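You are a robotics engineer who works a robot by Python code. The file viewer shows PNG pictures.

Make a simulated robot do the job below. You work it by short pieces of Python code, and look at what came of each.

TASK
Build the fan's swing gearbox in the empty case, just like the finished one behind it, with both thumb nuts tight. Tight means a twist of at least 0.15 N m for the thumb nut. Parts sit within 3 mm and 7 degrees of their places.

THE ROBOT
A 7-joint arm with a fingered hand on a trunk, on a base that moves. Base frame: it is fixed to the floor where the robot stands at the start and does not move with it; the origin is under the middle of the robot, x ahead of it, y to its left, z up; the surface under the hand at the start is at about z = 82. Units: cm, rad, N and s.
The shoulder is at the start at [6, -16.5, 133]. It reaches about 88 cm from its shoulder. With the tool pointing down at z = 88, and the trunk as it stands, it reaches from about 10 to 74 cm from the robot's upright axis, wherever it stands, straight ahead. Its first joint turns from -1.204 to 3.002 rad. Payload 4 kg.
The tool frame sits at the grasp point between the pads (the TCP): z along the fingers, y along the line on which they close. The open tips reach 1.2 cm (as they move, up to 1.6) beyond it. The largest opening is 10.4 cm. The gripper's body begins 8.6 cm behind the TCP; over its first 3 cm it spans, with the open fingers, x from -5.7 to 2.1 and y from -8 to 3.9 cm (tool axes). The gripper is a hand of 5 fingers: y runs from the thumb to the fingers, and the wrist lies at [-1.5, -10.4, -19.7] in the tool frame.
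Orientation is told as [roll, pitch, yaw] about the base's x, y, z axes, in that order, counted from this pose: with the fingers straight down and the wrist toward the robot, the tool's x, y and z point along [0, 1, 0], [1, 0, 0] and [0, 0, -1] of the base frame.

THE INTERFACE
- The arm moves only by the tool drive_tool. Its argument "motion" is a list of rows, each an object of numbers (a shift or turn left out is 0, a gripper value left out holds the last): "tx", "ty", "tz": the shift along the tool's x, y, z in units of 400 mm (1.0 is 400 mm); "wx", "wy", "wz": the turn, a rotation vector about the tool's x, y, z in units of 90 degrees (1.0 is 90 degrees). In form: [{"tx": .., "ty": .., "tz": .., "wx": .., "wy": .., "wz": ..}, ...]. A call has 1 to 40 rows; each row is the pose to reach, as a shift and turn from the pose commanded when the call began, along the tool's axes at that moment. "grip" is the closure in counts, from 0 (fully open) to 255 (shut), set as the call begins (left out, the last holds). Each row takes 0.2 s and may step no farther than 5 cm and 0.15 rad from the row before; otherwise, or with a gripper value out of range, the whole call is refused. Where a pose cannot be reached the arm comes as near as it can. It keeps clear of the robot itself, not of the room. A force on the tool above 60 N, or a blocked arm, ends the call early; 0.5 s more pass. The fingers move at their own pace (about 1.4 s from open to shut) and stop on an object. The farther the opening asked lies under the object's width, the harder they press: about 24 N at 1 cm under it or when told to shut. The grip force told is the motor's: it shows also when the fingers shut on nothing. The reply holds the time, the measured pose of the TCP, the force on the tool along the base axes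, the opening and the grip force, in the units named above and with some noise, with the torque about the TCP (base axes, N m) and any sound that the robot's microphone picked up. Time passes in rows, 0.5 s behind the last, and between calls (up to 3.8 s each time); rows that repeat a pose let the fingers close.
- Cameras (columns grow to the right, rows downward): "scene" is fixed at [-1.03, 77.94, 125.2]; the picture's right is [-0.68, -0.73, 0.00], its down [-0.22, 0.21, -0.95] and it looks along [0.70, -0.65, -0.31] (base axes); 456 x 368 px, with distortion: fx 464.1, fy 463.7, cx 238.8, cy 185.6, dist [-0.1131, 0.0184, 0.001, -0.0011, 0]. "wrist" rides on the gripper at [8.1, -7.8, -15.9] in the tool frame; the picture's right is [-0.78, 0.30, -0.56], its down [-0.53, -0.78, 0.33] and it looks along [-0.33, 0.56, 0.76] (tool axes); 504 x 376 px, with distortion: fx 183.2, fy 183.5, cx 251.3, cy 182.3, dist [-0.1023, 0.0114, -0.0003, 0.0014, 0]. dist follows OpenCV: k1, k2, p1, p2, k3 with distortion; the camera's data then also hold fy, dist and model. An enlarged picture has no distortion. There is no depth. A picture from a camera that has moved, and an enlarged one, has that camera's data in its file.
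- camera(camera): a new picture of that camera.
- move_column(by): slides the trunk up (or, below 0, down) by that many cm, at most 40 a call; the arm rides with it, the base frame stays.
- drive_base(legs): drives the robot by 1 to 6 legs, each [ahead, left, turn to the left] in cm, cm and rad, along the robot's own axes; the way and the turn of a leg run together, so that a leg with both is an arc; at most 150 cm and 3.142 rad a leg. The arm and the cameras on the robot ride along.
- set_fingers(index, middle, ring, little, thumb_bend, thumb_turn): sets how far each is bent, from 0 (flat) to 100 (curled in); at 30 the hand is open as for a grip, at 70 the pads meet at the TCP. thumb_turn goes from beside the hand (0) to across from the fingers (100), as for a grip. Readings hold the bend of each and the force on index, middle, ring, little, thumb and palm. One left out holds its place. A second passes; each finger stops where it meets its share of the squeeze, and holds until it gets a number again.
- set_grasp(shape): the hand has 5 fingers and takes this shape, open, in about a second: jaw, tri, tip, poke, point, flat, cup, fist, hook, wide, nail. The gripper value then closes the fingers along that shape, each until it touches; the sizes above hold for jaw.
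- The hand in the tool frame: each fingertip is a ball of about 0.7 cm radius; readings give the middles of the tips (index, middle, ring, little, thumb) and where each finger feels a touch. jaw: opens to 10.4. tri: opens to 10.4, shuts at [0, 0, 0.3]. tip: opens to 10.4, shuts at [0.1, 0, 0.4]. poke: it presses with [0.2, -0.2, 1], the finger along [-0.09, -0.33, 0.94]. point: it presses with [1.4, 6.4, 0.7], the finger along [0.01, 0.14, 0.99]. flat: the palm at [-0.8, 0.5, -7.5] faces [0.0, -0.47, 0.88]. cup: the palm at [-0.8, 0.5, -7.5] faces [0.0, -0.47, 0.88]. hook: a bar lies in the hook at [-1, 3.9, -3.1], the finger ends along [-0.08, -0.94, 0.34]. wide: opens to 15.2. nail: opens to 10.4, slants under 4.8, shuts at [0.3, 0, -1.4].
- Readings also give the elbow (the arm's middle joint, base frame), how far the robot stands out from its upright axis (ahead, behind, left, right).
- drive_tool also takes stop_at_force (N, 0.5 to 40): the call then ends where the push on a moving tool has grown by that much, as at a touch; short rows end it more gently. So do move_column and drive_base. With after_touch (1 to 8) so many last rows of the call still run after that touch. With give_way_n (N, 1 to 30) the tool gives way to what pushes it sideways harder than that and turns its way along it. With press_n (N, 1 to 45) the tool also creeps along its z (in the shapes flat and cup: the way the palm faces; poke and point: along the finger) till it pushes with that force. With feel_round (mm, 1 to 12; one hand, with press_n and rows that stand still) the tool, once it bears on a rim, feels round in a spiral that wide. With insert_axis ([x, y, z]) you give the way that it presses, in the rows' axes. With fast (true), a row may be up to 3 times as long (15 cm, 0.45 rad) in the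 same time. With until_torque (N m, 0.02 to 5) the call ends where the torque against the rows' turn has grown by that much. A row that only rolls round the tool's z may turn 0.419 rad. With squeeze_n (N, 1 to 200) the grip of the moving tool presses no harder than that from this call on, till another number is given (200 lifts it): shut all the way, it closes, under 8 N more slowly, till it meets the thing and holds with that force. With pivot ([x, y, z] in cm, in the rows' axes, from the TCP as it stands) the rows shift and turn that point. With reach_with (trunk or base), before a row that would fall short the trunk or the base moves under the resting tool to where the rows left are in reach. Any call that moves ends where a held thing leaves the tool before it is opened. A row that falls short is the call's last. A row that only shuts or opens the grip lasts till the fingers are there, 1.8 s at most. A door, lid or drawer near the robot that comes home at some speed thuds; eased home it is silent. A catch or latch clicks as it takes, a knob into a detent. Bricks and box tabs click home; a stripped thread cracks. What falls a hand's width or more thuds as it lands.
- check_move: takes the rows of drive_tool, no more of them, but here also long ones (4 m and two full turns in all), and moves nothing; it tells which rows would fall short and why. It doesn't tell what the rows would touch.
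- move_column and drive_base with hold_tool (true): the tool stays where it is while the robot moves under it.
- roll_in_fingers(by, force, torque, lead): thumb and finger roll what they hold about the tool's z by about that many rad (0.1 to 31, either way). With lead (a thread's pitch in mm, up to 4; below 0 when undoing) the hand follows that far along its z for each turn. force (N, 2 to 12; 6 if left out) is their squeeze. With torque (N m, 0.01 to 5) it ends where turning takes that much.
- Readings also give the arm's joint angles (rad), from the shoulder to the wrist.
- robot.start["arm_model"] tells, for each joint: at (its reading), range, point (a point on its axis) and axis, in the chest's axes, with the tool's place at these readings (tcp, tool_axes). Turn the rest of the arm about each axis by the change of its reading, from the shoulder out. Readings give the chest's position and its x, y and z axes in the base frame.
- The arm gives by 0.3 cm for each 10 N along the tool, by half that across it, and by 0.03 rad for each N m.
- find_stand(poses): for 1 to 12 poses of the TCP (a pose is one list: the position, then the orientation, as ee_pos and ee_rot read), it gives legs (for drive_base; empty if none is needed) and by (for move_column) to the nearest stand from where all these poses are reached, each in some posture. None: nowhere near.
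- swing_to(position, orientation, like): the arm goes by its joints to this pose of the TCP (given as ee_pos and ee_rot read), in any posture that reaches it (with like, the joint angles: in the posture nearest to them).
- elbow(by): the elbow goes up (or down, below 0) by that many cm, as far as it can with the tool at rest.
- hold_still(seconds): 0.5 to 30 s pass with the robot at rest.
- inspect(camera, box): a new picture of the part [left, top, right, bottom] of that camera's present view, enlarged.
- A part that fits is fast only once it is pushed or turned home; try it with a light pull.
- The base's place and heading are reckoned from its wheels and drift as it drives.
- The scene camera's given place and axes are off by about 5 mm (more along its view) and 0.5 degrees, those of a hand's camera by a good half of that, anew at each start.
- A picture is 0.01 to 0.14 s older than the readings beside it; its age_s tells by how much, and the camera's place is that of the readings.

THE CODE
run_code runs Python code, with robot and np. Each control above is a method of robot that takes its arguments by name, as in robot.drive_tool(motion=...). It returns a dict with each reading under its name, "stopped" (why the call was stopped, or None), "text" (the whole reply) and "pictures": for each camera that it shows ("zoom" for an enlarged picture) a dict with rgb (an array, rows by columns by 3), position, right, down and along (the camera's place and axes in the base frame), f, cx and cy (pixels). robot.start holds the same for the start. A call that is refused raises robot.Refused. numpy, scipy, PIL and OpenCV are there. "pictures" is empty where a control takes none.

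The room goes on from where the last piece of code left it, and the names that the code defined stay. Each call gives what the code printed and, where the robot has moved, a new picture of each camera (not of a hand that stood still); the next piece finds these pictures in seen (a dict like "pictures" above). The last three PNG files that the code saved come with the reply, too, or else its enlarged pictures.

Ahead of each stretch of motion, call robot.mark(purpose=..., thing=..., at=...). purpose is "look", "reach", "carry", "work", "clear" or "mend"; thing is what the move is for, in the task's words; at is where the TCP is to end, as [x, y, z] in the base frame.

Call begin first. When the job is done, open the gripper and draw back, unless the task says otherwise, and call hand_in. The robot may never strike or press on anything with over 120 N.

Request:
begin()

```text
The code runs in /workdir/runs/start0.
t: 0.0
ee_pos: [51.58, -8.21, 111.2]
ee_rot: [0.001, 0.003, 0.0]
force: [-0.3, -0.4, 0.2]
torque: [-0.02, -0.01, -0.02]
gripper_width: 10.39
finger_force: 0.1
shape: jaw
bend: [30.0, 30.0, 30.0, 30.0, 30.0, 97.0]
finger forces: [0.0, 0.0, 0.1, 0.0, 0.2, 0.0]
fingertips: [[0.56, 5.81, 0.28], [-1.09, 5.9, 0.46], [-2.82, 5.87, 0.05], [-4.32, 5.73, -1.98], [-0.01, -5.86, 0.16]]
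joint angles: [0.524, 0.04, -0.26, 2.128, 0.007, -1.997, 0.265]
elbow: [24.72, -17.48, 104.35]
trunk travel left (down, up): [-82.5, 8.5]
robot x, y, heading: [0.11, 0.41, -0.001]
stands out: [59.2, 24.0, 24.0, 24.0]
chest position: [0.32, -0.19, 133.0]
chest axes: [[1.0, 0.0, -0.0022], [0.0, 1.0, 0.0014], [0.0022, -0.0014, 1.0]]
at 0 s; pictures: scene, wrist
```

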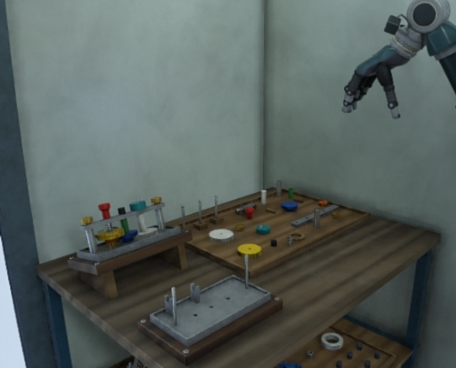

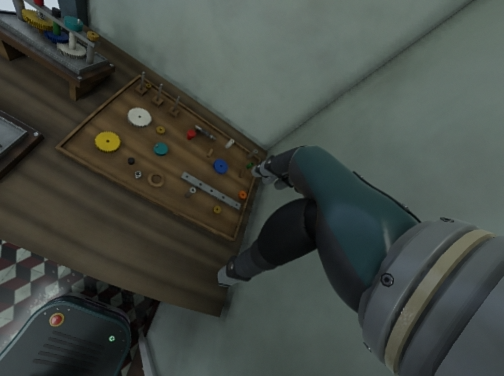

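```python
import numpy as np, cv2, json
from PIL import Image
print(robot.start.keys())
print(robot.start['arm_model'])
for k,p in robot.start['pictures'].items():
    print(k,{a:b for a,b in p.items() if a!='rgb'})
def save(p,name,s=1):
    im=Image.fromarray(np.asarray(p['rgb']).astype(np.uint8))
    if s!=1: im=im.resize((int(im.width*s),int(im.height*s)),Image.LANCZOS)
    im.save(name)
Z={}
def zoom(cam,box,name,s=1):
    r=robot.inspect(camera=cam,box=box)
    p=r['pictures']['zoom']; Z[name]=p
    save(p,name+'.png',s)
    print(name,p['rgb'].shape,{a:b for a,b in p.items() if a!='rgb'})
    return p
zoom('scene',[60,185,200,300],'s_model',2)
zoom('scene',[130,240,290,368],'s_case',2)
zoom('scene',[170,165,370,285],'s_tray',2)
```

```text
dict_keys(['stopped', 'text', 't', 'ee_pos', 'ee_rot', 'force', 'torque', 'gripper_width', 'finger_force', 'shape', 'bend', 'finger forces', 'fingertips', 'joint angles', 'elbow', 'trunk travel left (down, up)', 'robot x, y, heading', 'stands out', 'chest position', 'chest axes', 'pictures', 'arm_model'])
{'at': [0.52273, 0.04049, -0.26005, 2.12686, 0.00733, -1.99648, 0.26599], 'range': [[-1.15192, 2.96706], [-0.40143, 2.56563], [-2.56563, 2.56563], [0.03491, 2.51327], [-2.86234, 2.86234], [-2.00713, 2.00713], [-3.00197, 3.00197]], 'point': [[5.7, -9.31, 0.02], [5.7, -16.31, 0.03], [10.81, -16.74, -8.79], [24.41, -17.21, -28.42], [30.76, -14.55, -20.58], [40.56, -9.3, -1.87], [43.89, -9.31, -6.26]], 'axis': [[0.0, -1.0, 0.0014], [-0.8653, -0.0007, -0.5012], [0.5008, -0.0417, -0.8646], [0.203, -0.9653, 0.1641], [0.4504, 0.2409, 0.8597], [0.2093, -0.9646, 0.1606], [0.6045, -0.0015, -0.7966]], 'slides': [False, False, False, False, False, False, False], 'tcp': [51.07, -7.84, -21.57], 'tool_axes': [[0.0001, 1.0, -0.0018], [1.0, 0.0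, 0.0034], [0.0034, -0.0018, -1.0]]}
scene {'position': array([ -1.03,  77.94, 125.2 ]), 'right': array([-0.6826, -0.7308,  0.    ]), 'down': array([-0.2242,  0.2095, -0.9518]), 'along': array([ 0.6955, -0.6497, -0.3069]), 'f': 464.1, 'cx': 238.8, 'cy': 185.6, 'fy': 463.7, 'dist': array([-0.1131,  0.0184,  0.001 , -0.0011,  0.    ]), 'model': 'radial', 'age_s': 0.077}
wrist {'position': array([ 4.3720e+01, -1.0000e-02,  1.2702e+02]), 'right': array([ 0.2951, -0.7768,  0.5564]), 'down': array([-0.7785, -0.533 , -0.3313]), 'along': array([ 0.554 , -0.3355, -0.7621]), 'f': 183.2, 'cx': 251.3, 'cy': 182.3, 'fy': 183.5, 'dist': array([-0.1023,  0.0114, -0.0003,  0.0014,  0.    ]), 'model': 'radial', 'age_s': 0.033}
s_model (373, 456, 3) {'position': array([ -1.03,  77.94, 125.2 ]), 'right': array([-0.6826, -0.7308,  0.    ]), 'down': array([-0.2242,  0.2095, -0.9518]), 'along': array([ 0.6955, -0.6497, -0.3069]), 'f': 1467.8, 'cx': 578.3, 'cy': 2.1, 'age_s': 0.077}
s_case (373, 456, 3) {'position': array([ -1.03,  77.94, 125.2 ]), 'right': array([-0.6826, -0.7308,  0.    ]), 'down': array([-0.2242,  0.2095, -0.9518]), 'along': array([ 0.6955, -0.6497, -0.3069]), 'f': 1294.8, 'cx': 310.2, 'cy': -150.4, 'age_s': 0.077}
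s_tray (373, 456, 3) {'position': array([ -1.03,  77.94, 125.2 ]), 'right': array([-0.6826, -0.7308,  0.    ]), 'down': array([-0.2242,  0.2095, -0.9518]), 'along': array([ 0.6955, -0.6497, -0.3069]), 'f': 1044.9, 'cx': 155.9, 'cy': 96.1, 'age_s': 0.077}
at 0 s; pictures: s_model.png, s_case.png, s_tray.png
```

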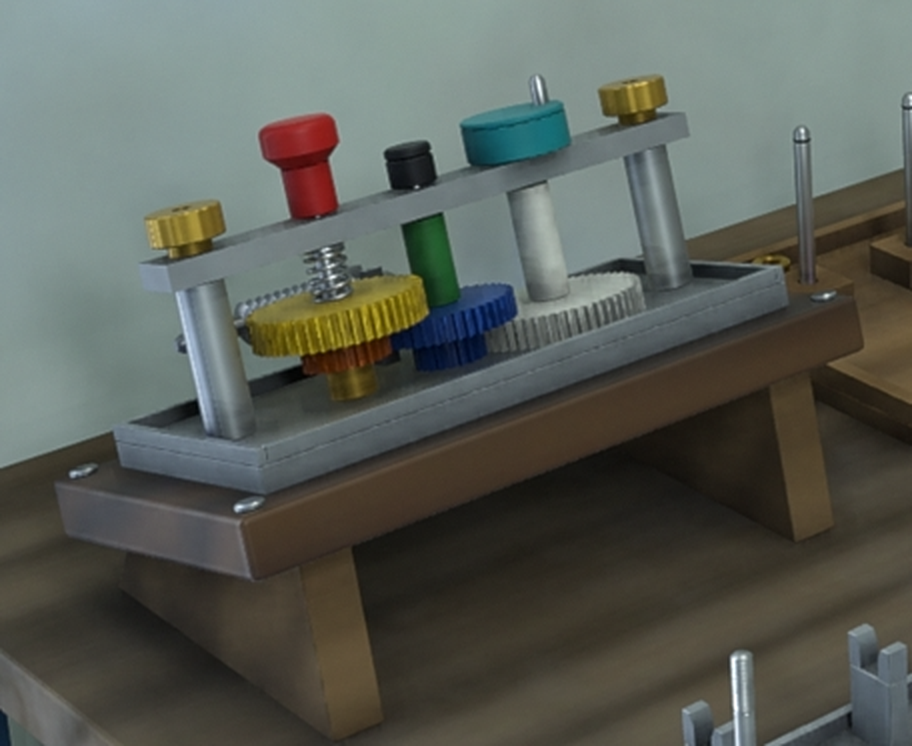

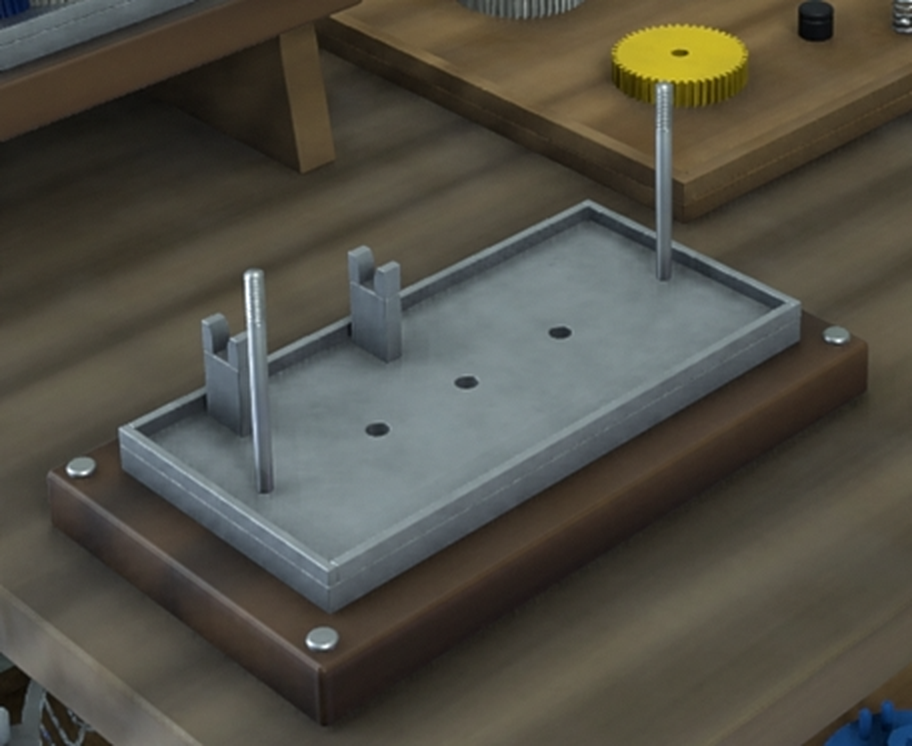

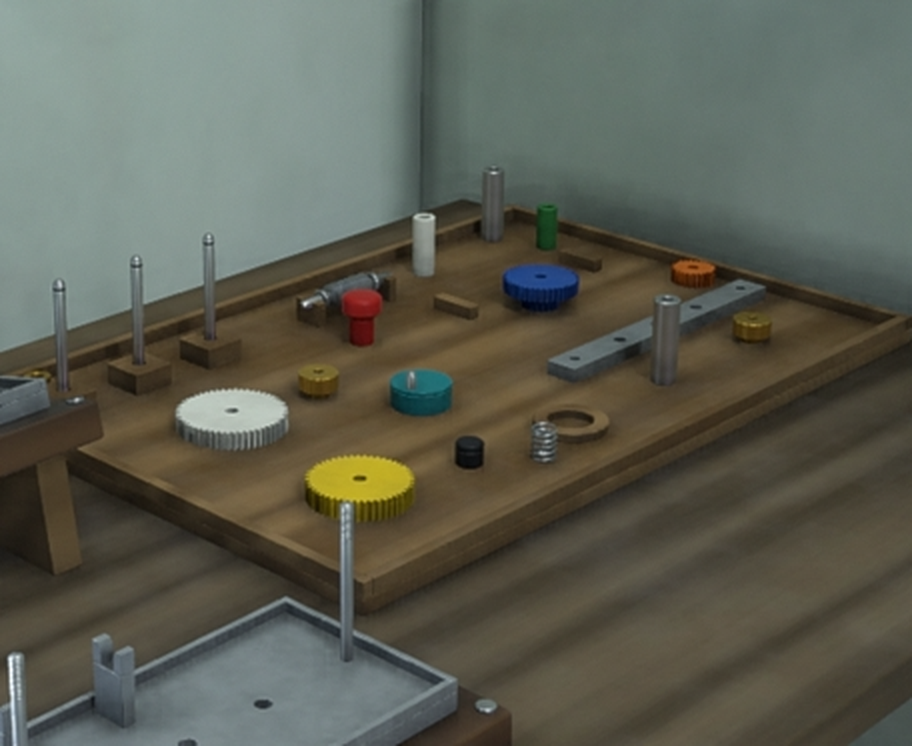

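```python
zoom('scene',[70,195,146,257],'s_model_a',2)
zoom('scene',[115,190,191,252],'s_model_b',2)
zoom('wrist',[0,0,130,100],'w_model',2)
```

```text
s_model_a (373, 456, 3) {'position': array([ -1.03,  77.94, 125.2 ]), 'right': array([-0.6826, -0.7308,  0.    ]), 'down': array([-0.2242,  0.2095, -0.9518]), 'along': array([ 0.6955, -0.6497, -0.3069]), 'f': 2698.2, 'cx': 997.6, 'cy': -52.2, 'age_s': 0.077}
s_model_b (373, 456, 3) {'position': array([ -1.03,  77.94, 125.2 ]), 'right': array([-0.6826, -0.7308,  0.    ]), 'down': array([-0.2242,  0.2095, -0.9518]), 'along': array([ 0.6955, -0.6497, -0.3069]), 'f': 2744.8, 'cx': 739.1, 'cy': -25.3, 'age_s': 0.077}
w_model (376, 504, 3) {'position': array([ 4.3720e+01, -1.0000e-02,  1.2702e+02]), 'right': array([ 0.2951, -0.7768,  0.5564]), 'down': array([-0.7785, -0.533 , -0.3313]), 'along': array([ 0.554 , -0.3355, -0.7621]), 'f': 465.6, 'cx': 836.0, 'cy': 601.2, 'age_s': 0.033}
at 0 s; pictures: s_model_a.png, s_model_b.png, w_model.png
```

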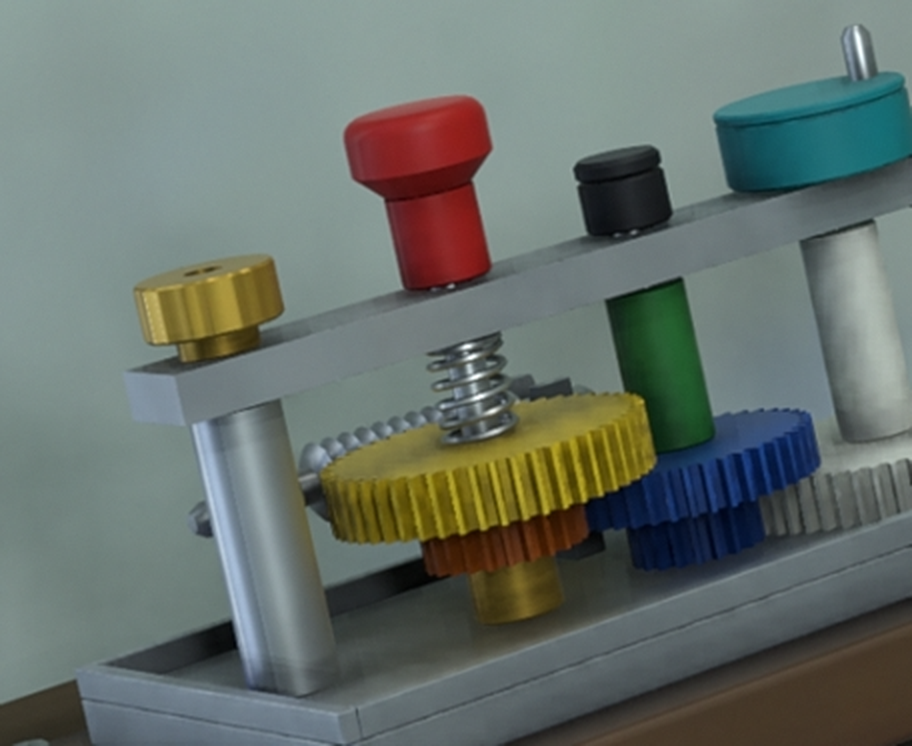

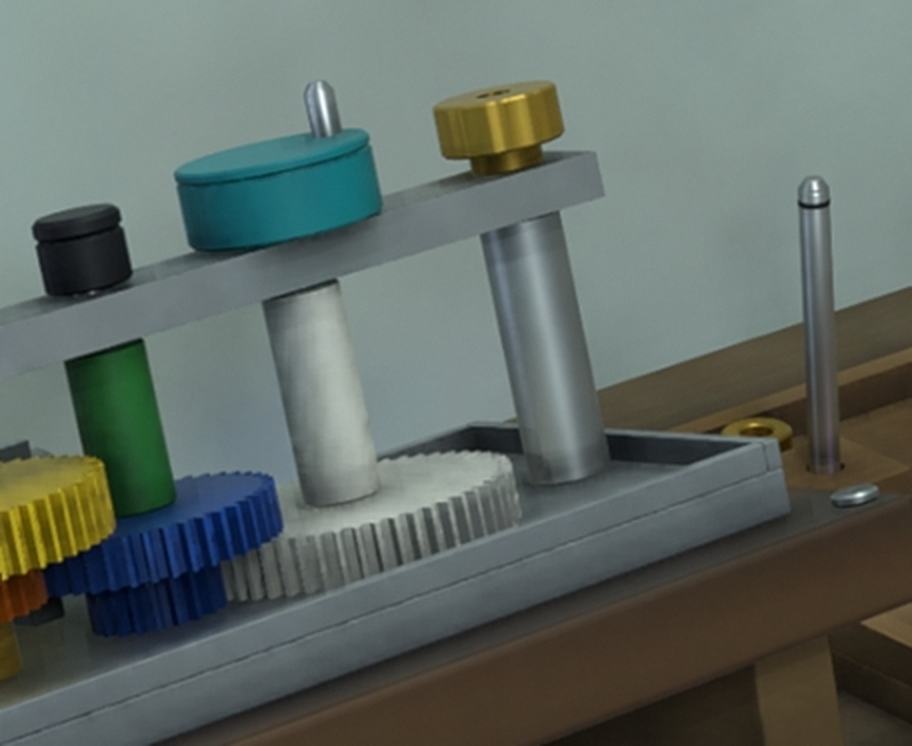

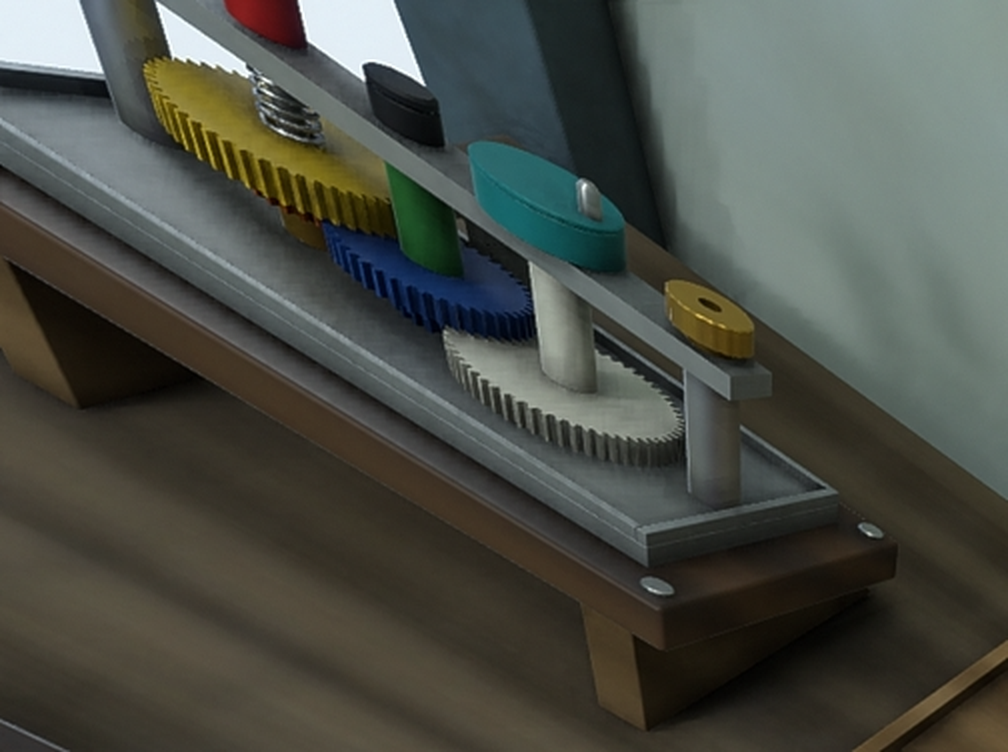

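```python
zoom('wrist',[50,60,280,250],'w_tray',2)
zoom('wrist',[110,65,200,140],'w_tray_a',2)
zoom('wrist',[175,110,270,190],'w_tray_b',2)
```

```text
w_tray (376, 504, 3) {'position': array([ 4.3720e+01, -1.0000e-02,  1.2702e+02]), 'right': array([ 0.2951, -0.7768,  0.5564]), 'down': array([-0.7785, -0.533 , -0.3313]), 'along': array([ 0.554 , -0.3355, -0.7621]), 'f': 298.9, 'cx': 430.5, 'cy': 245.3, 'age_s': 0.033}
w_tray_a (376, 504, 3) {'position': array([ 4.3720e+01, -1.0000e-02,  1.2702e+02]), 'right': array([ 0.2951, -0.7768,  0.5564]), 'down': array([-0.7785, -0.533 , -0.3313]), 'along': array([ 0.554 , -0.3355, -0.7621]), 'f': 771.8, 'cx': 698.6, 'cy': 556.8, 'age_s': 0.033}
w_tray_b (376, 504, 3) {'position': array([ 4.3720e+01, -1.0000e-02,  1.2702e+02]), 'right': array([ 0.2951, -0.7768,  0.5564]), 'down': array([-0.7785, -0.533 , -0.3313]), 'along': array([ 0.554 , -0.3355, -0.7621]), 'f': 834.1, 'cx': 389.1, 'cy': 340.5, 'age_s': 0.033}
at 0 s; pictures: w_tray.png, w_tray_a.png, w_tray_b.png
```

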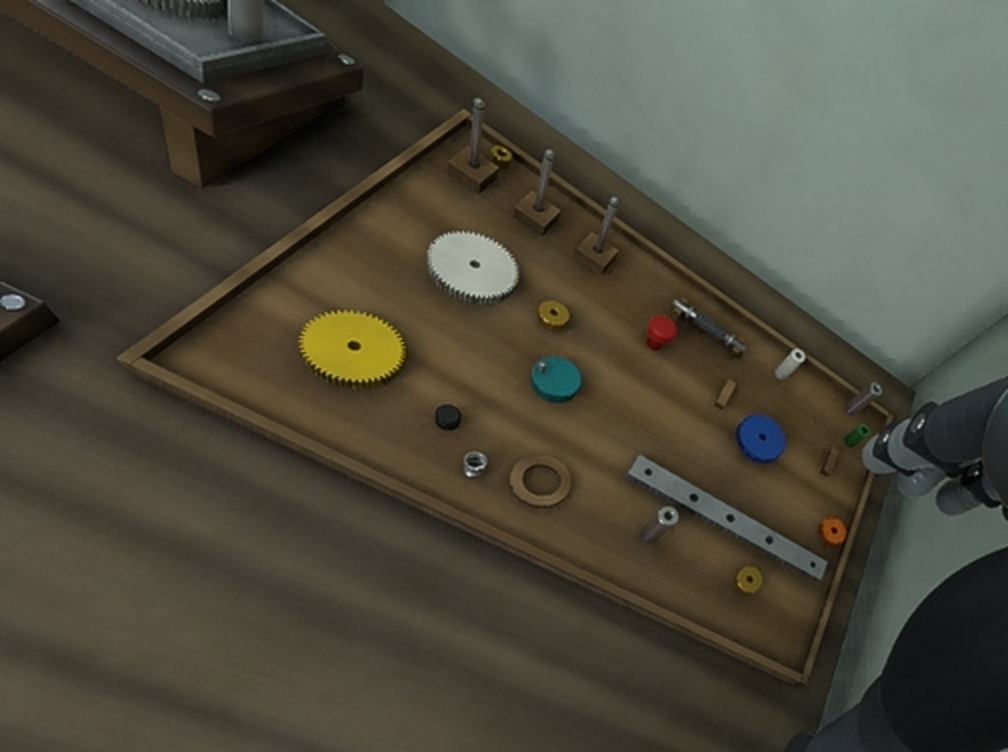

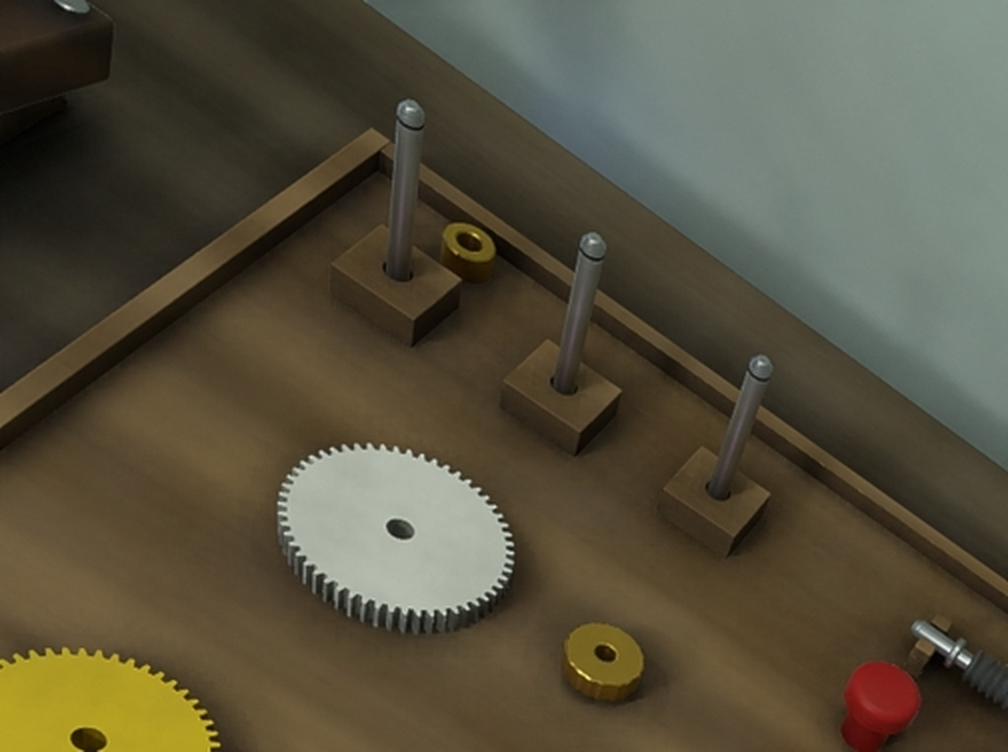

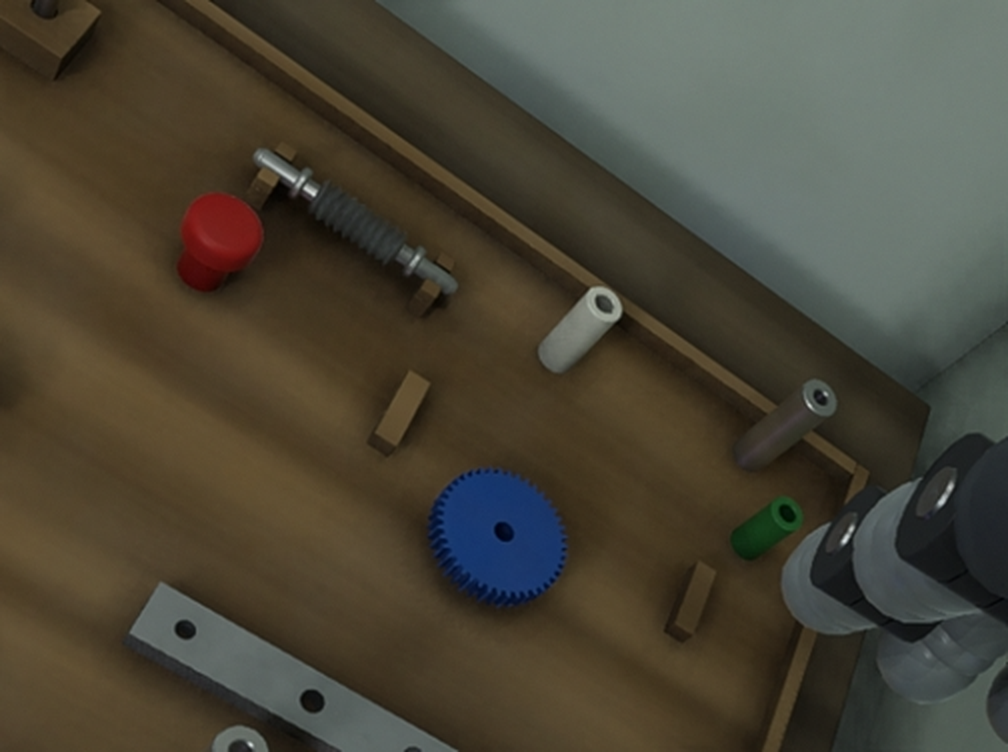

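```python
zoom('wrist',[85,120,175,195],'w_tray_c',2)
zoom('wrist',[165,155,260,230],'w_tray_d',2)
zoom('wrist',[0,95,80,185],'w_case0',2)
```

```text
w_tray_c (376, 504, 3) {'position': array([ 4.3720e+01, -1.0000e-02,  1.2702e+02]), 'right': array([ 0.2951, -0.7768,  0.5564]), 'down': array([-0.7785, -0.533 , -0.3313]), 'along': array([ 0.554 , -0.3355, -0.7621]), 'f': 823.4, 'cx': 846.7, 'cy': 312.9, 'age_s': 0.033}
w_tray_d (376, 504, 3) {'position': array([ 4.3720e+01, -1.0000e-02,  1.2702e+02]), 'right': array([ 0.2951, -0.7768,  0.5564]), 'down': array([-0.7785, -0.533 , -0.3313]), 'along': array([ 0.554 , -0.3355, -0.7621]), 'f': 893.4, 'cx': 448.2, 'cy': 136.4, 'age_s': 0.033}
w_case0 (376, 504, 3) {'position': array([ 4.3720e+01, -1.0000e-02,  1.2702e+02]), 'right': array([ 0.2951, -0.7768,  0.5564]), 'down': array([-0.7785, -0.533 , -0.3313]), 'along': array([ 0.554 , -0.3355, -0.7621]), 'f': 596.4, 'cx': 1091.1, 'cy': 364.4, 'age_s': 0.033}
at 0 s; pictures: w_tray_c.png, w_tray_d.png, w_case0.png
```

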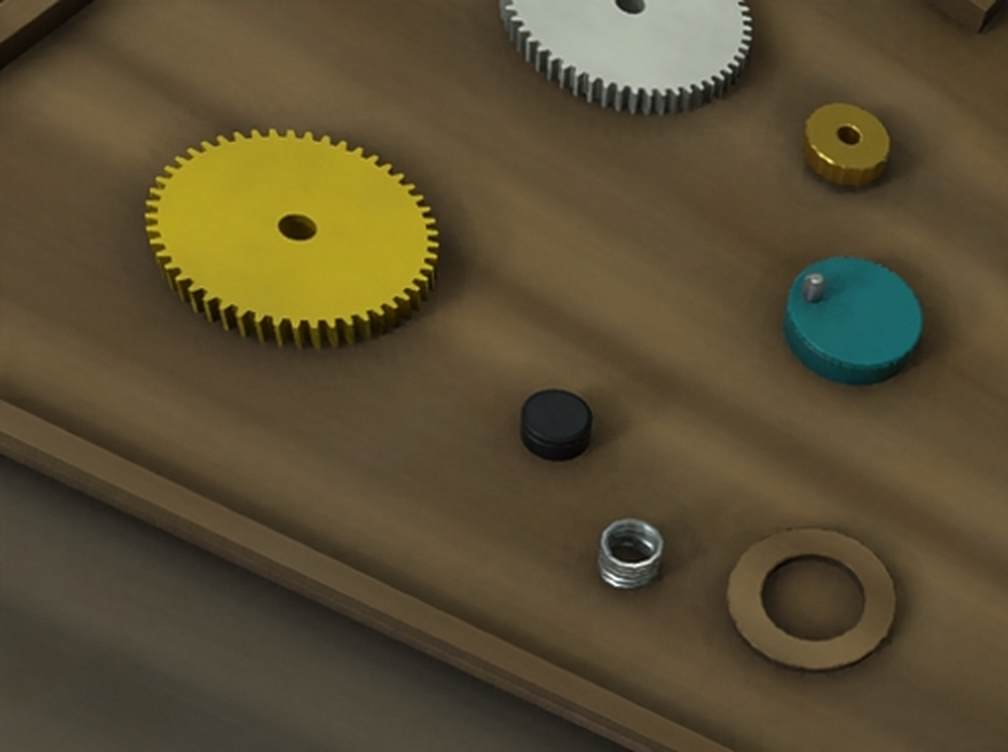

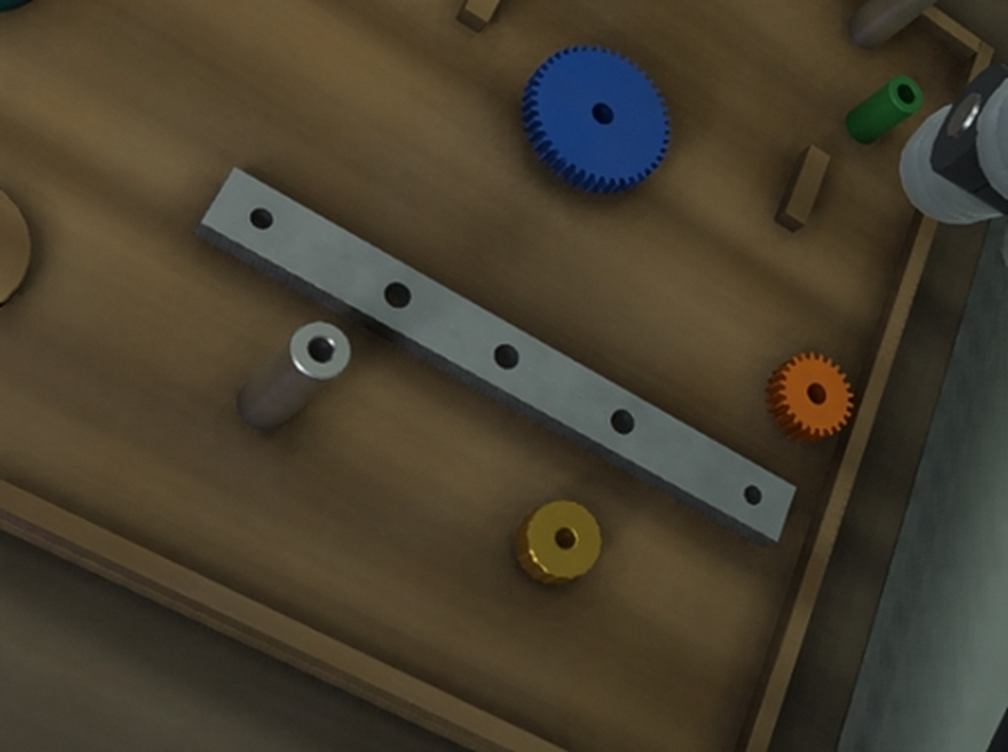

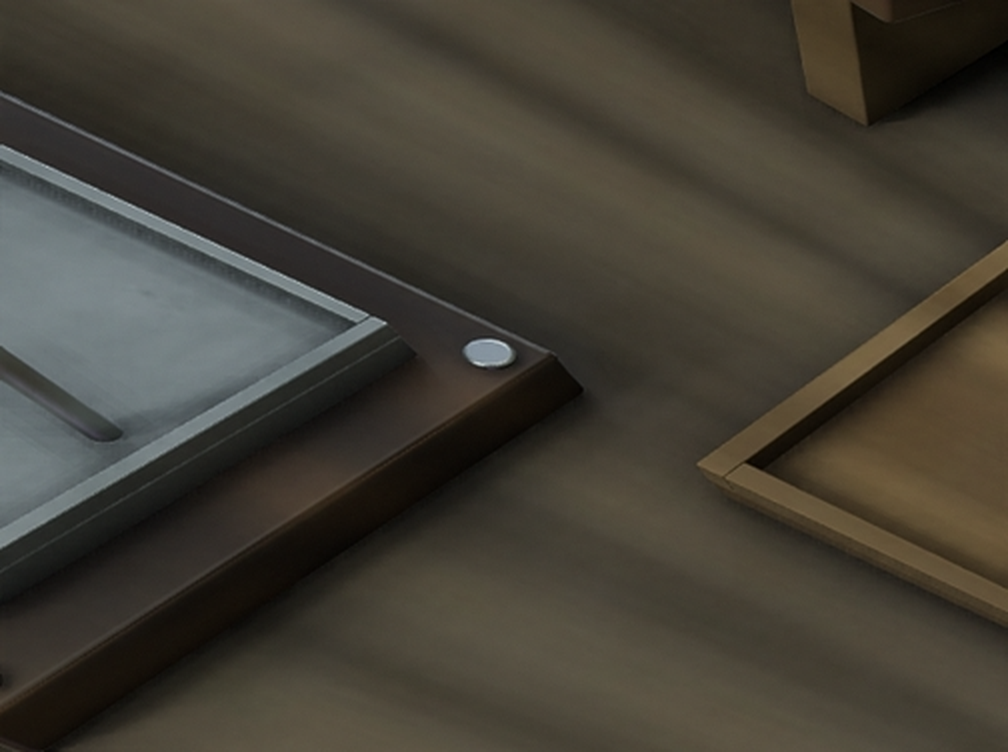

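```python
zoom('scene',[175,188,251,250],'s_tray_a',2)
zoom('scene',[232,175,308,237],'s_tray_b',2)
zoom('scene',[275,185,351,247],'s_tray_c',2)
```

```text
s_tray_a (373, 456, 3) {'position': array([ -1.03,  77.94, 125.2 ]), 'right': array([-0.6826, -0.7308,  0.    ]), 'down': array([-0.2242,  0.2095, -0.9518]), 'along': array([ 0.6955, -0.6497, -0.3069]), 'f': 2773.6, 'cx': 382.6, 'cy': -14.2, 'age_s': 0.077}
s_tray_b (373, 456, 3) {'position': array([ -1.03,  77.94, 125.2 ]), 'right': array([-0.6826, -0.7308,  0.    ]), 'down': array([-0.2242,  0.2095, -0.9518]), 'along': array([ 0.6955, -0.6497, -0.3069]), 'f': 2773.6, 'cx': 40.8, 'cy': 63.8, 'age_s': 0.077}
s_tray_c (373, 456, 3) {'position': array([ -1.03,  77.94, 125.2 ]), 'right': array([-0.6826, -0.7308,  0.    ]), 'down': array([-0.2242,  0.2095, -0.9518]), 'along': array([ 0.6955, -0.6497, -0.3069]), 'f': 2748.0, 'cx': -214.7, 'cy': 4.5, 'age_s': 0.077}
at 0 s; pictures: s_tray_a.png, s_tray_b.png, s_tray_c.png
```

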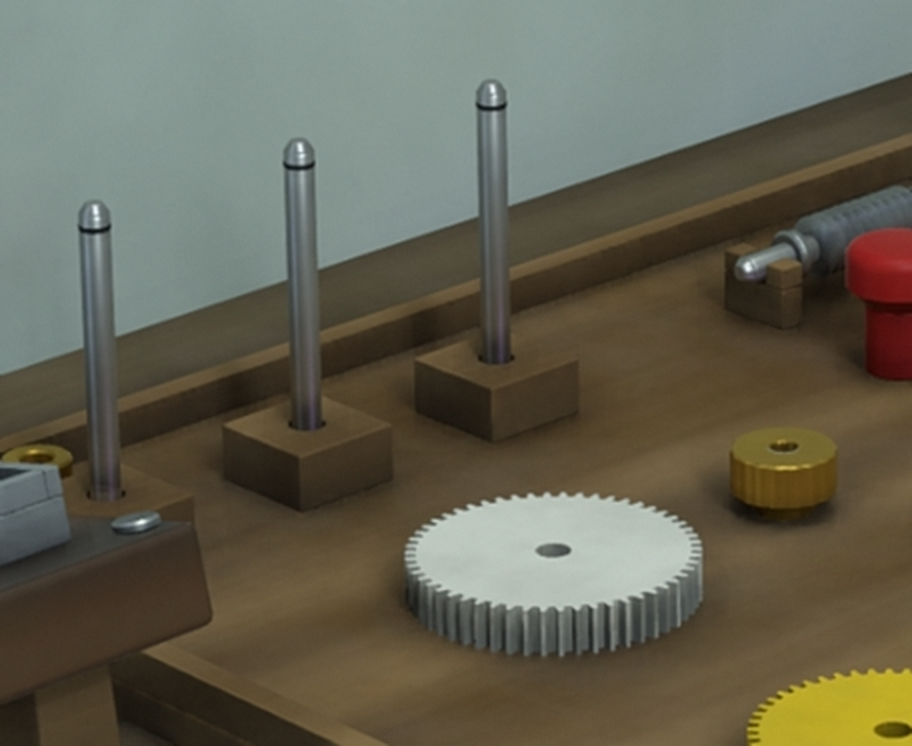

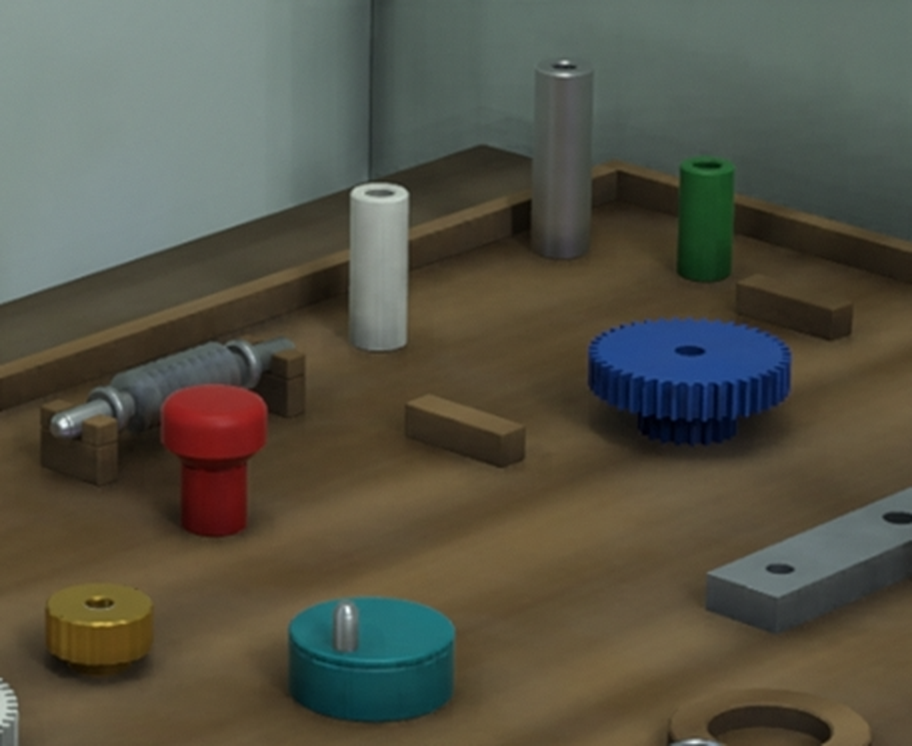

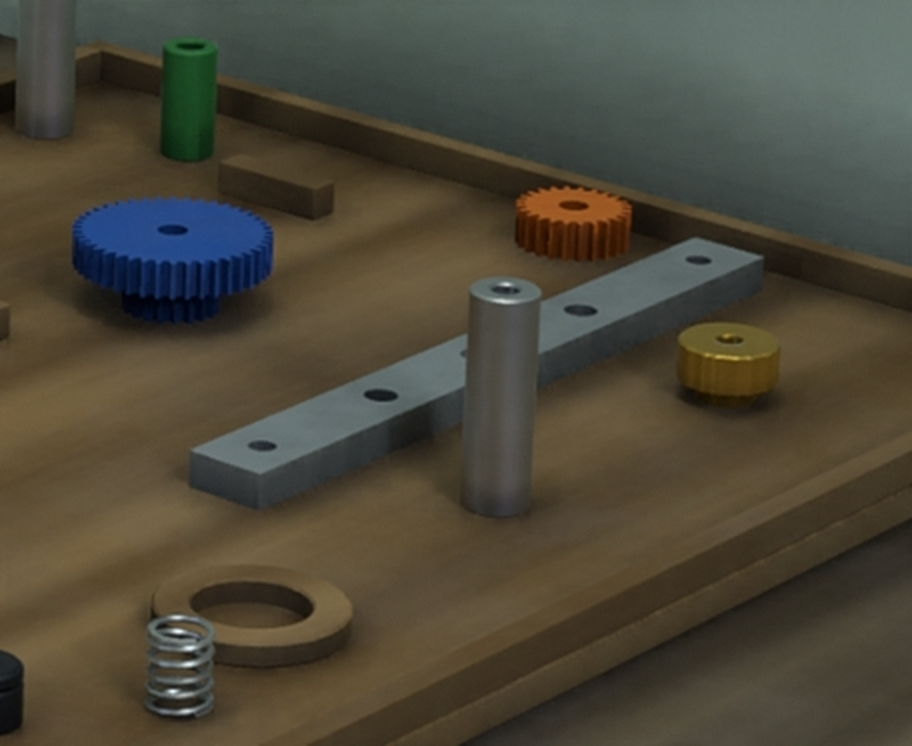

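```python
zoom('scene',[230,205,306,267],'s_tray_d',2)
zoom('scene',[145,275,221,337],'s_case_a',2)
zoom('scene',[200,250,280,318],'s_case_b',2)
```

```text
s_tray_d (373, 456, 3) {'position': array([ -1.03,  77.94, 125.2 ]), 'right': array([-0.6826, -0.7308,  0.    ]), 'down': array([-0.2242,  0.2095, -0.9518]), 'along': array([ 0.6955, -0.6497, -0.3069]), 'f': 2768.5, 'cx': 52.5, 'cy': -116.1, 'age_s': 0.077}
s_case_a (373, 456, 3) {'position': array([ -1.03,  77.94, 125.2 ]), 'right': array([-0.6826, -0.7308,  0.    ]), 'down': array([-0.2242,  0.2095, -0.9518]), 'along': array([ 0.6955, -0.6497, -0.3069]), 'f': 2699.4, 'cx': 556.7, 'cy': -522.4, 'age_s': 0.077}
s_case_b (373, 456, 3) {'position': array([ -1.03,  77.94, 125.2 ]), 'right': array([-0.6826, -0.7308,  0.    ]), 'down': array([-0.2242,  0.2095, -0.9518]), 'along': array([ 0.6955, -0.6497, -0.3069]), 'f': 2498.4, 'cx': 221.0, 'cy': -347.7, 'age_s': 0.077}
at 0 s; pictures: s_tray_d.png, s_case_a.png, s_case_b.png
```

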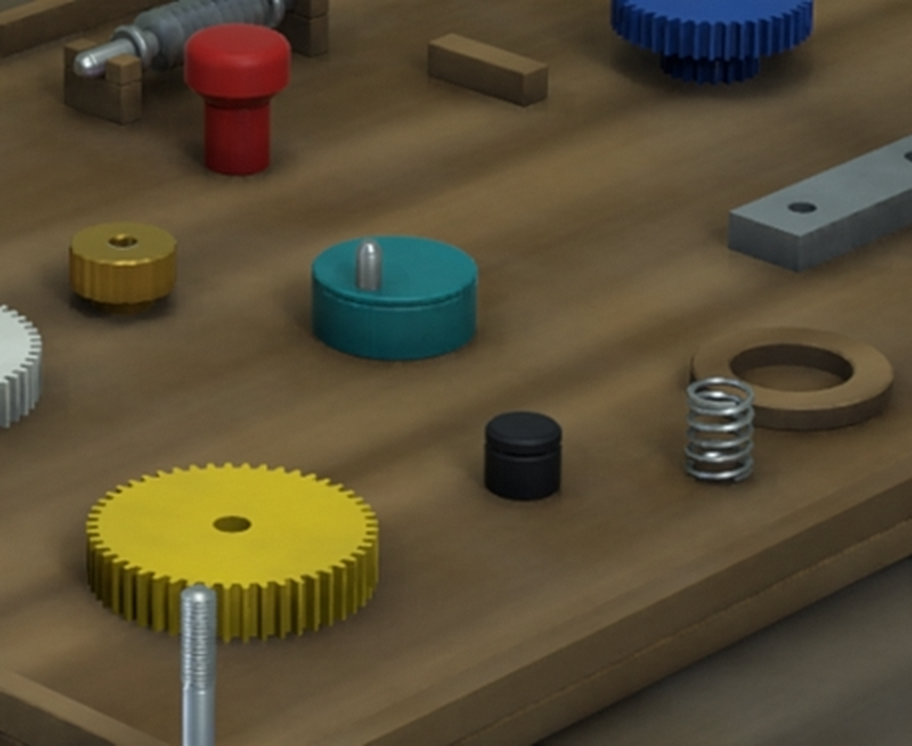

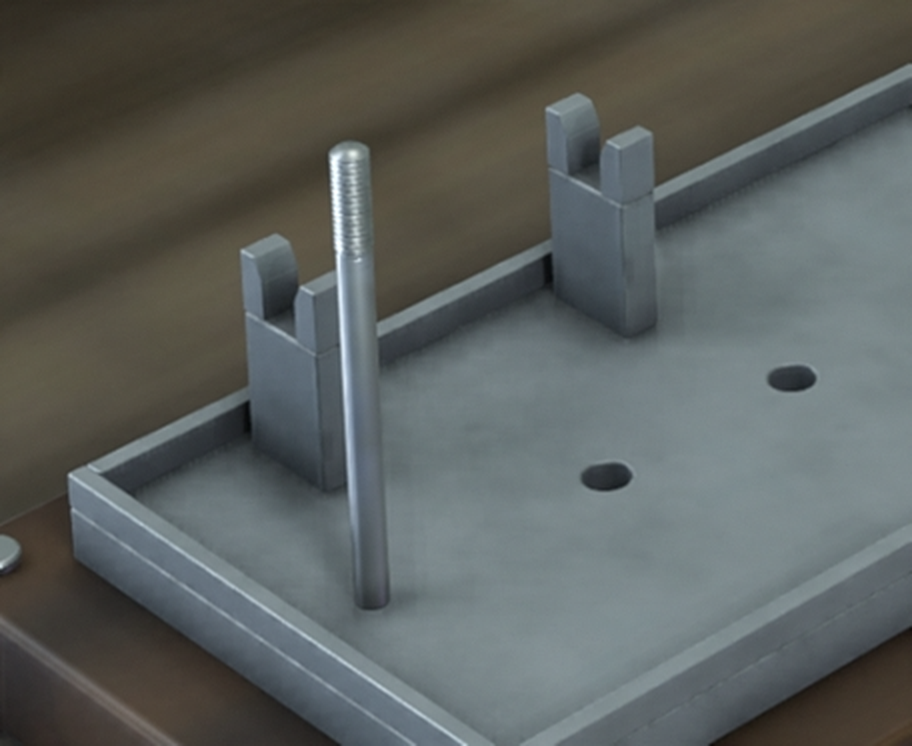

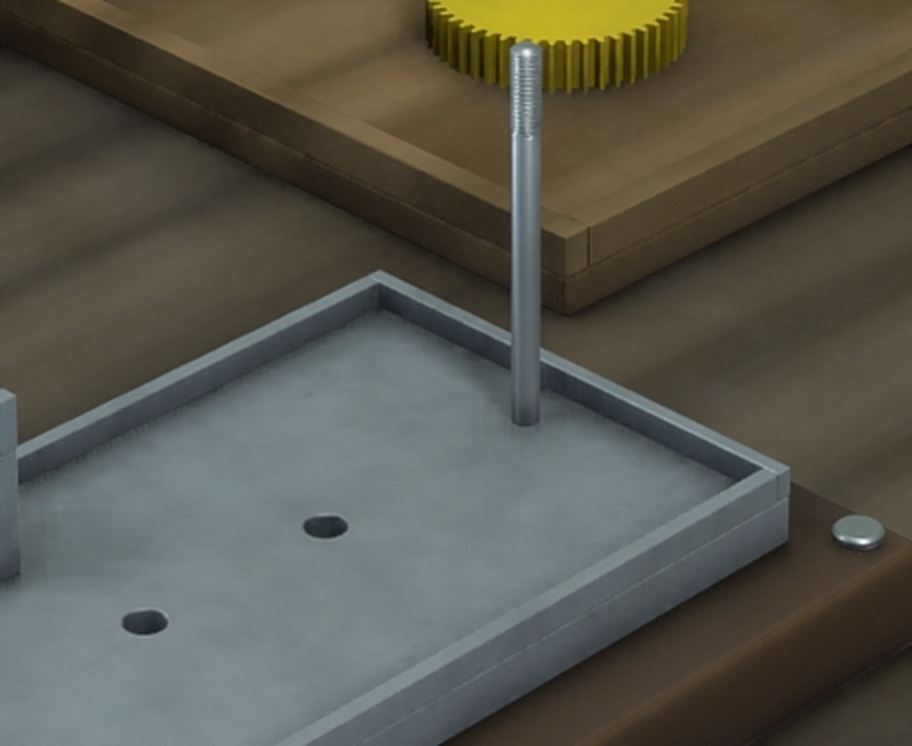

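```python
np.set_printoptions(precision=3,suppress=True,linewidth=160)
def ray(p,u,v,s=2):
    x=(u/s-p['cx'])/p['f']; y=(v/s-p['cy'])/p.get('fy',p['f'])
    if 'dist' in p and p['dist'] is not None:
        x,y=cv2.undistortPoints(np.array([[[x,y]]],float),np.eye(3),np.array(p['dist'],float))[0,0]
    d=np.array(p['right'])*x+np.array(p['down'])*y+np.array(p['along'])
    return np.array(p['position'],float),d/np.linalg.norm(d)
def tri(rays):
    A=np.zeros((3,3));b=np.zeros(3)
    for o,d in rays:
        M=np.eye(3)-np.outer(d,d);A+=M;b+=M@o
    X=np.linalg.solve(A,b)
    return X,[float(np.linalg.norm(np.cross(X-o,d))) for o,d in rays]
def onz(r,z):
    o,d=r; return o+d*(z-o[2])/d[2]
OBS={
'sh1':[('s_tray_a',94,203),('w_tray_a',410,106)],
'sh2':[('s_tray_a',298,141),('w_tray_a',593,240)],
'sh3':[('s_tray_a',491,82),('w_tray_a',761,362)],
'sh1b':[('s_tray_a',105,494),('w_tray_a',398,272)],
'sh2b':[('s_tray_a',307,424),('w_tray_a',564,385)],
'sh3b':[('s_tray_a',496,358),('w_tray_a',718,490)],
'white':[('s_tray_a',553,550),('w_tray_a',400,528)],
'nut1':[('s_tray_a',783,446),('w_tray_a',605,652)],
'bush':[('s_tray_a',37,457),('w_tray_a',468,241)],
'wsl':[('s_tray_b',380,191),('w_tray_b',603,303)],
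'spA':[('s_tray_b',564,66),('w_tray_b',820,398)],
'gsl':[('s_tray_b',706,164),('w_tray_b',787,513)],
'blue':[('s_tray_b',689,351),('w_tray_b',504,531)],
'red':[('s_tray_b',214,402),('w_tray_b',222,226)],
'orange':[('s_tray_c',573,205),('w_tray_d',816,393)],
'spB':[('s_tray_c',505,289),('w_tray_d',321,349)],
'nut2':[('s_tray_c',729,339),('w_tray_d',566,538)],
'b1':[('s_tray_c',262,445),('w_tray_d',261,218)],
'b2':[('s_tray_c',380,395),('w_tray_d',397,294)],
'b4':[('s_tray_c',580,310),('w_tray_d',622,421)],
'b5':[('s_tray_c',698,260),('w_tray_d',752,494)],
'yellow':[('s_tray_d',232,524),('w_tray_c',297,227)],
'black':[('s_tray_d',523,427),('w_tray_c',556,413)],
'spring':[('s_tray_d',720,390),('w_tray_c',631,541)],
'teal':[('s_tray_d',395,267),('w_tray_c',856,312)],
'wormL':[('s_tray_b',60,427),('w_tray_b',261,157)],
'studRb':[('s_case_b',525,420),('w_case0',108,434)],
'screwFR':[('s_case_b',0,0)],
}
P0={}
for k,o in OBS.items():
    if len(o)<2: continue
    X,e=tri([ray(Z[n],u,v) for n,u,v in o]);P0[k]=X
    print(k,X,np.round(e,2))
```

```text
sh1 [79.222 20.689 89.597] [0.58 0.58]
sh2 [79.413 15.686 89.552] [0.58 0.58]
sh3 [79.579 10.68  89.544] [0.59 0.59]
sh1b [79.299 20.683 83.638] [0.58 0.58]
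sh2b [79.48  15.673 83.623] [0.62 0.62]
sh3b [79.678 10.663 83.598] [0.64 0.64]
white [71.979 15.796 83.325] [0.59 0.59]
nut1 [72.076  9.827 83.689] [0.61 0.61]
bush [82.033 20.312 83.483] [0.61 0.61]
wsl [81.427 -7.556 85.909] [0.69 0.69]
spA [ 83.154 -15.533  86.77 ] [0.7 0.7]
gsl [ 79.777 -16.802  84.804] [0.69 0.69]
blue [73.108 -8.599 83.939] [0.65 0.65]
red [75.74   3.102 85.073] [0.57 0.57]
orange [ 69.755 -18.579  82.841] [0.61 0.61]
spB [61.164 -4.797 86.728] [0.53 0.53]
nut2 [ 61.596 -13.204  83.257] [0.53 0.53]
b1 [65.089 -2.246 82.984] [0.56 0.56]
b2 [65.282 -6.216 82.91 ] [0.57 0.57]
b4 [ 65.609 -13.397  82.784] [0.57 0.57]
b5 [ 65.821 -17.932  82.701] [0.58 0.58]
yellow [61.84  16.77  83.402] [0.51 0.51]
black [60.981 10.337 83.502] [0.54 0.54]
spring [58.997  7.259 83.9  ] [0.52 0.52]
teal [67.577  6.832 83.597] [0.55 0.55]
wormL [80.004  3.521 83.499] [0.63 0.63]
studRb [49.442 29.454 84.276] [0.39 0.39]
at 0 s; pictures: none, as the robot has not moved
```

```python
for i in range(4):
    r=robot.camera(camera='wrist'); p=r['pictures']['wrist']
    print(r.keys() if i==0 else '', r['text'][:200].replace('\n',' | '), p['position'],p['right'],p['along'])
save(p,'w_full.png',2)
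zoom('scene',[320,0,456,130],'s_hand',2)
r=robot.camera(camera='scene'); S0=r['pictures']['scene']; save(S0,'s_full.png',2)
W0=p
```

```text
dict_keys(['stopped', 'text', 'taken', 'pictures']) taken [ 43.72  -0.01 127.02] [ 0.295 -0.777  0.556] [ 0.554 -0.336 -0.762]
 taken [ 43.72  -0.01 127.02] [ 0.295 -0.777  0.556] [ 0.554 -0.336 -0.762]
 taken [ 43.72  -0.01 127.02] [ 0.295 -0.777  0.556] [ 0.554 -0.336 -0.762]
 taken [ 43.72  -0.01 127.02] [ 0.295 -0.777  0.556] [ 0.554 -0.336 -0.762]
s_hand (373, 456, 3) {'position': array([ -1.03,  77.94, 125.2 ]), 'right': array([-0.683, -0.731,  0.   ]), 'down': array([-0.224,  0.209, -0.952]), 'along': array([ 0.696, -0.65 , -0.307]), 'f': 1244.4, 'cx': -187.2, 'cy': 522.5, 'age_s': 0.077}
at 0 s; pictures: w_full.png, s_hand.png, s_full.png
```

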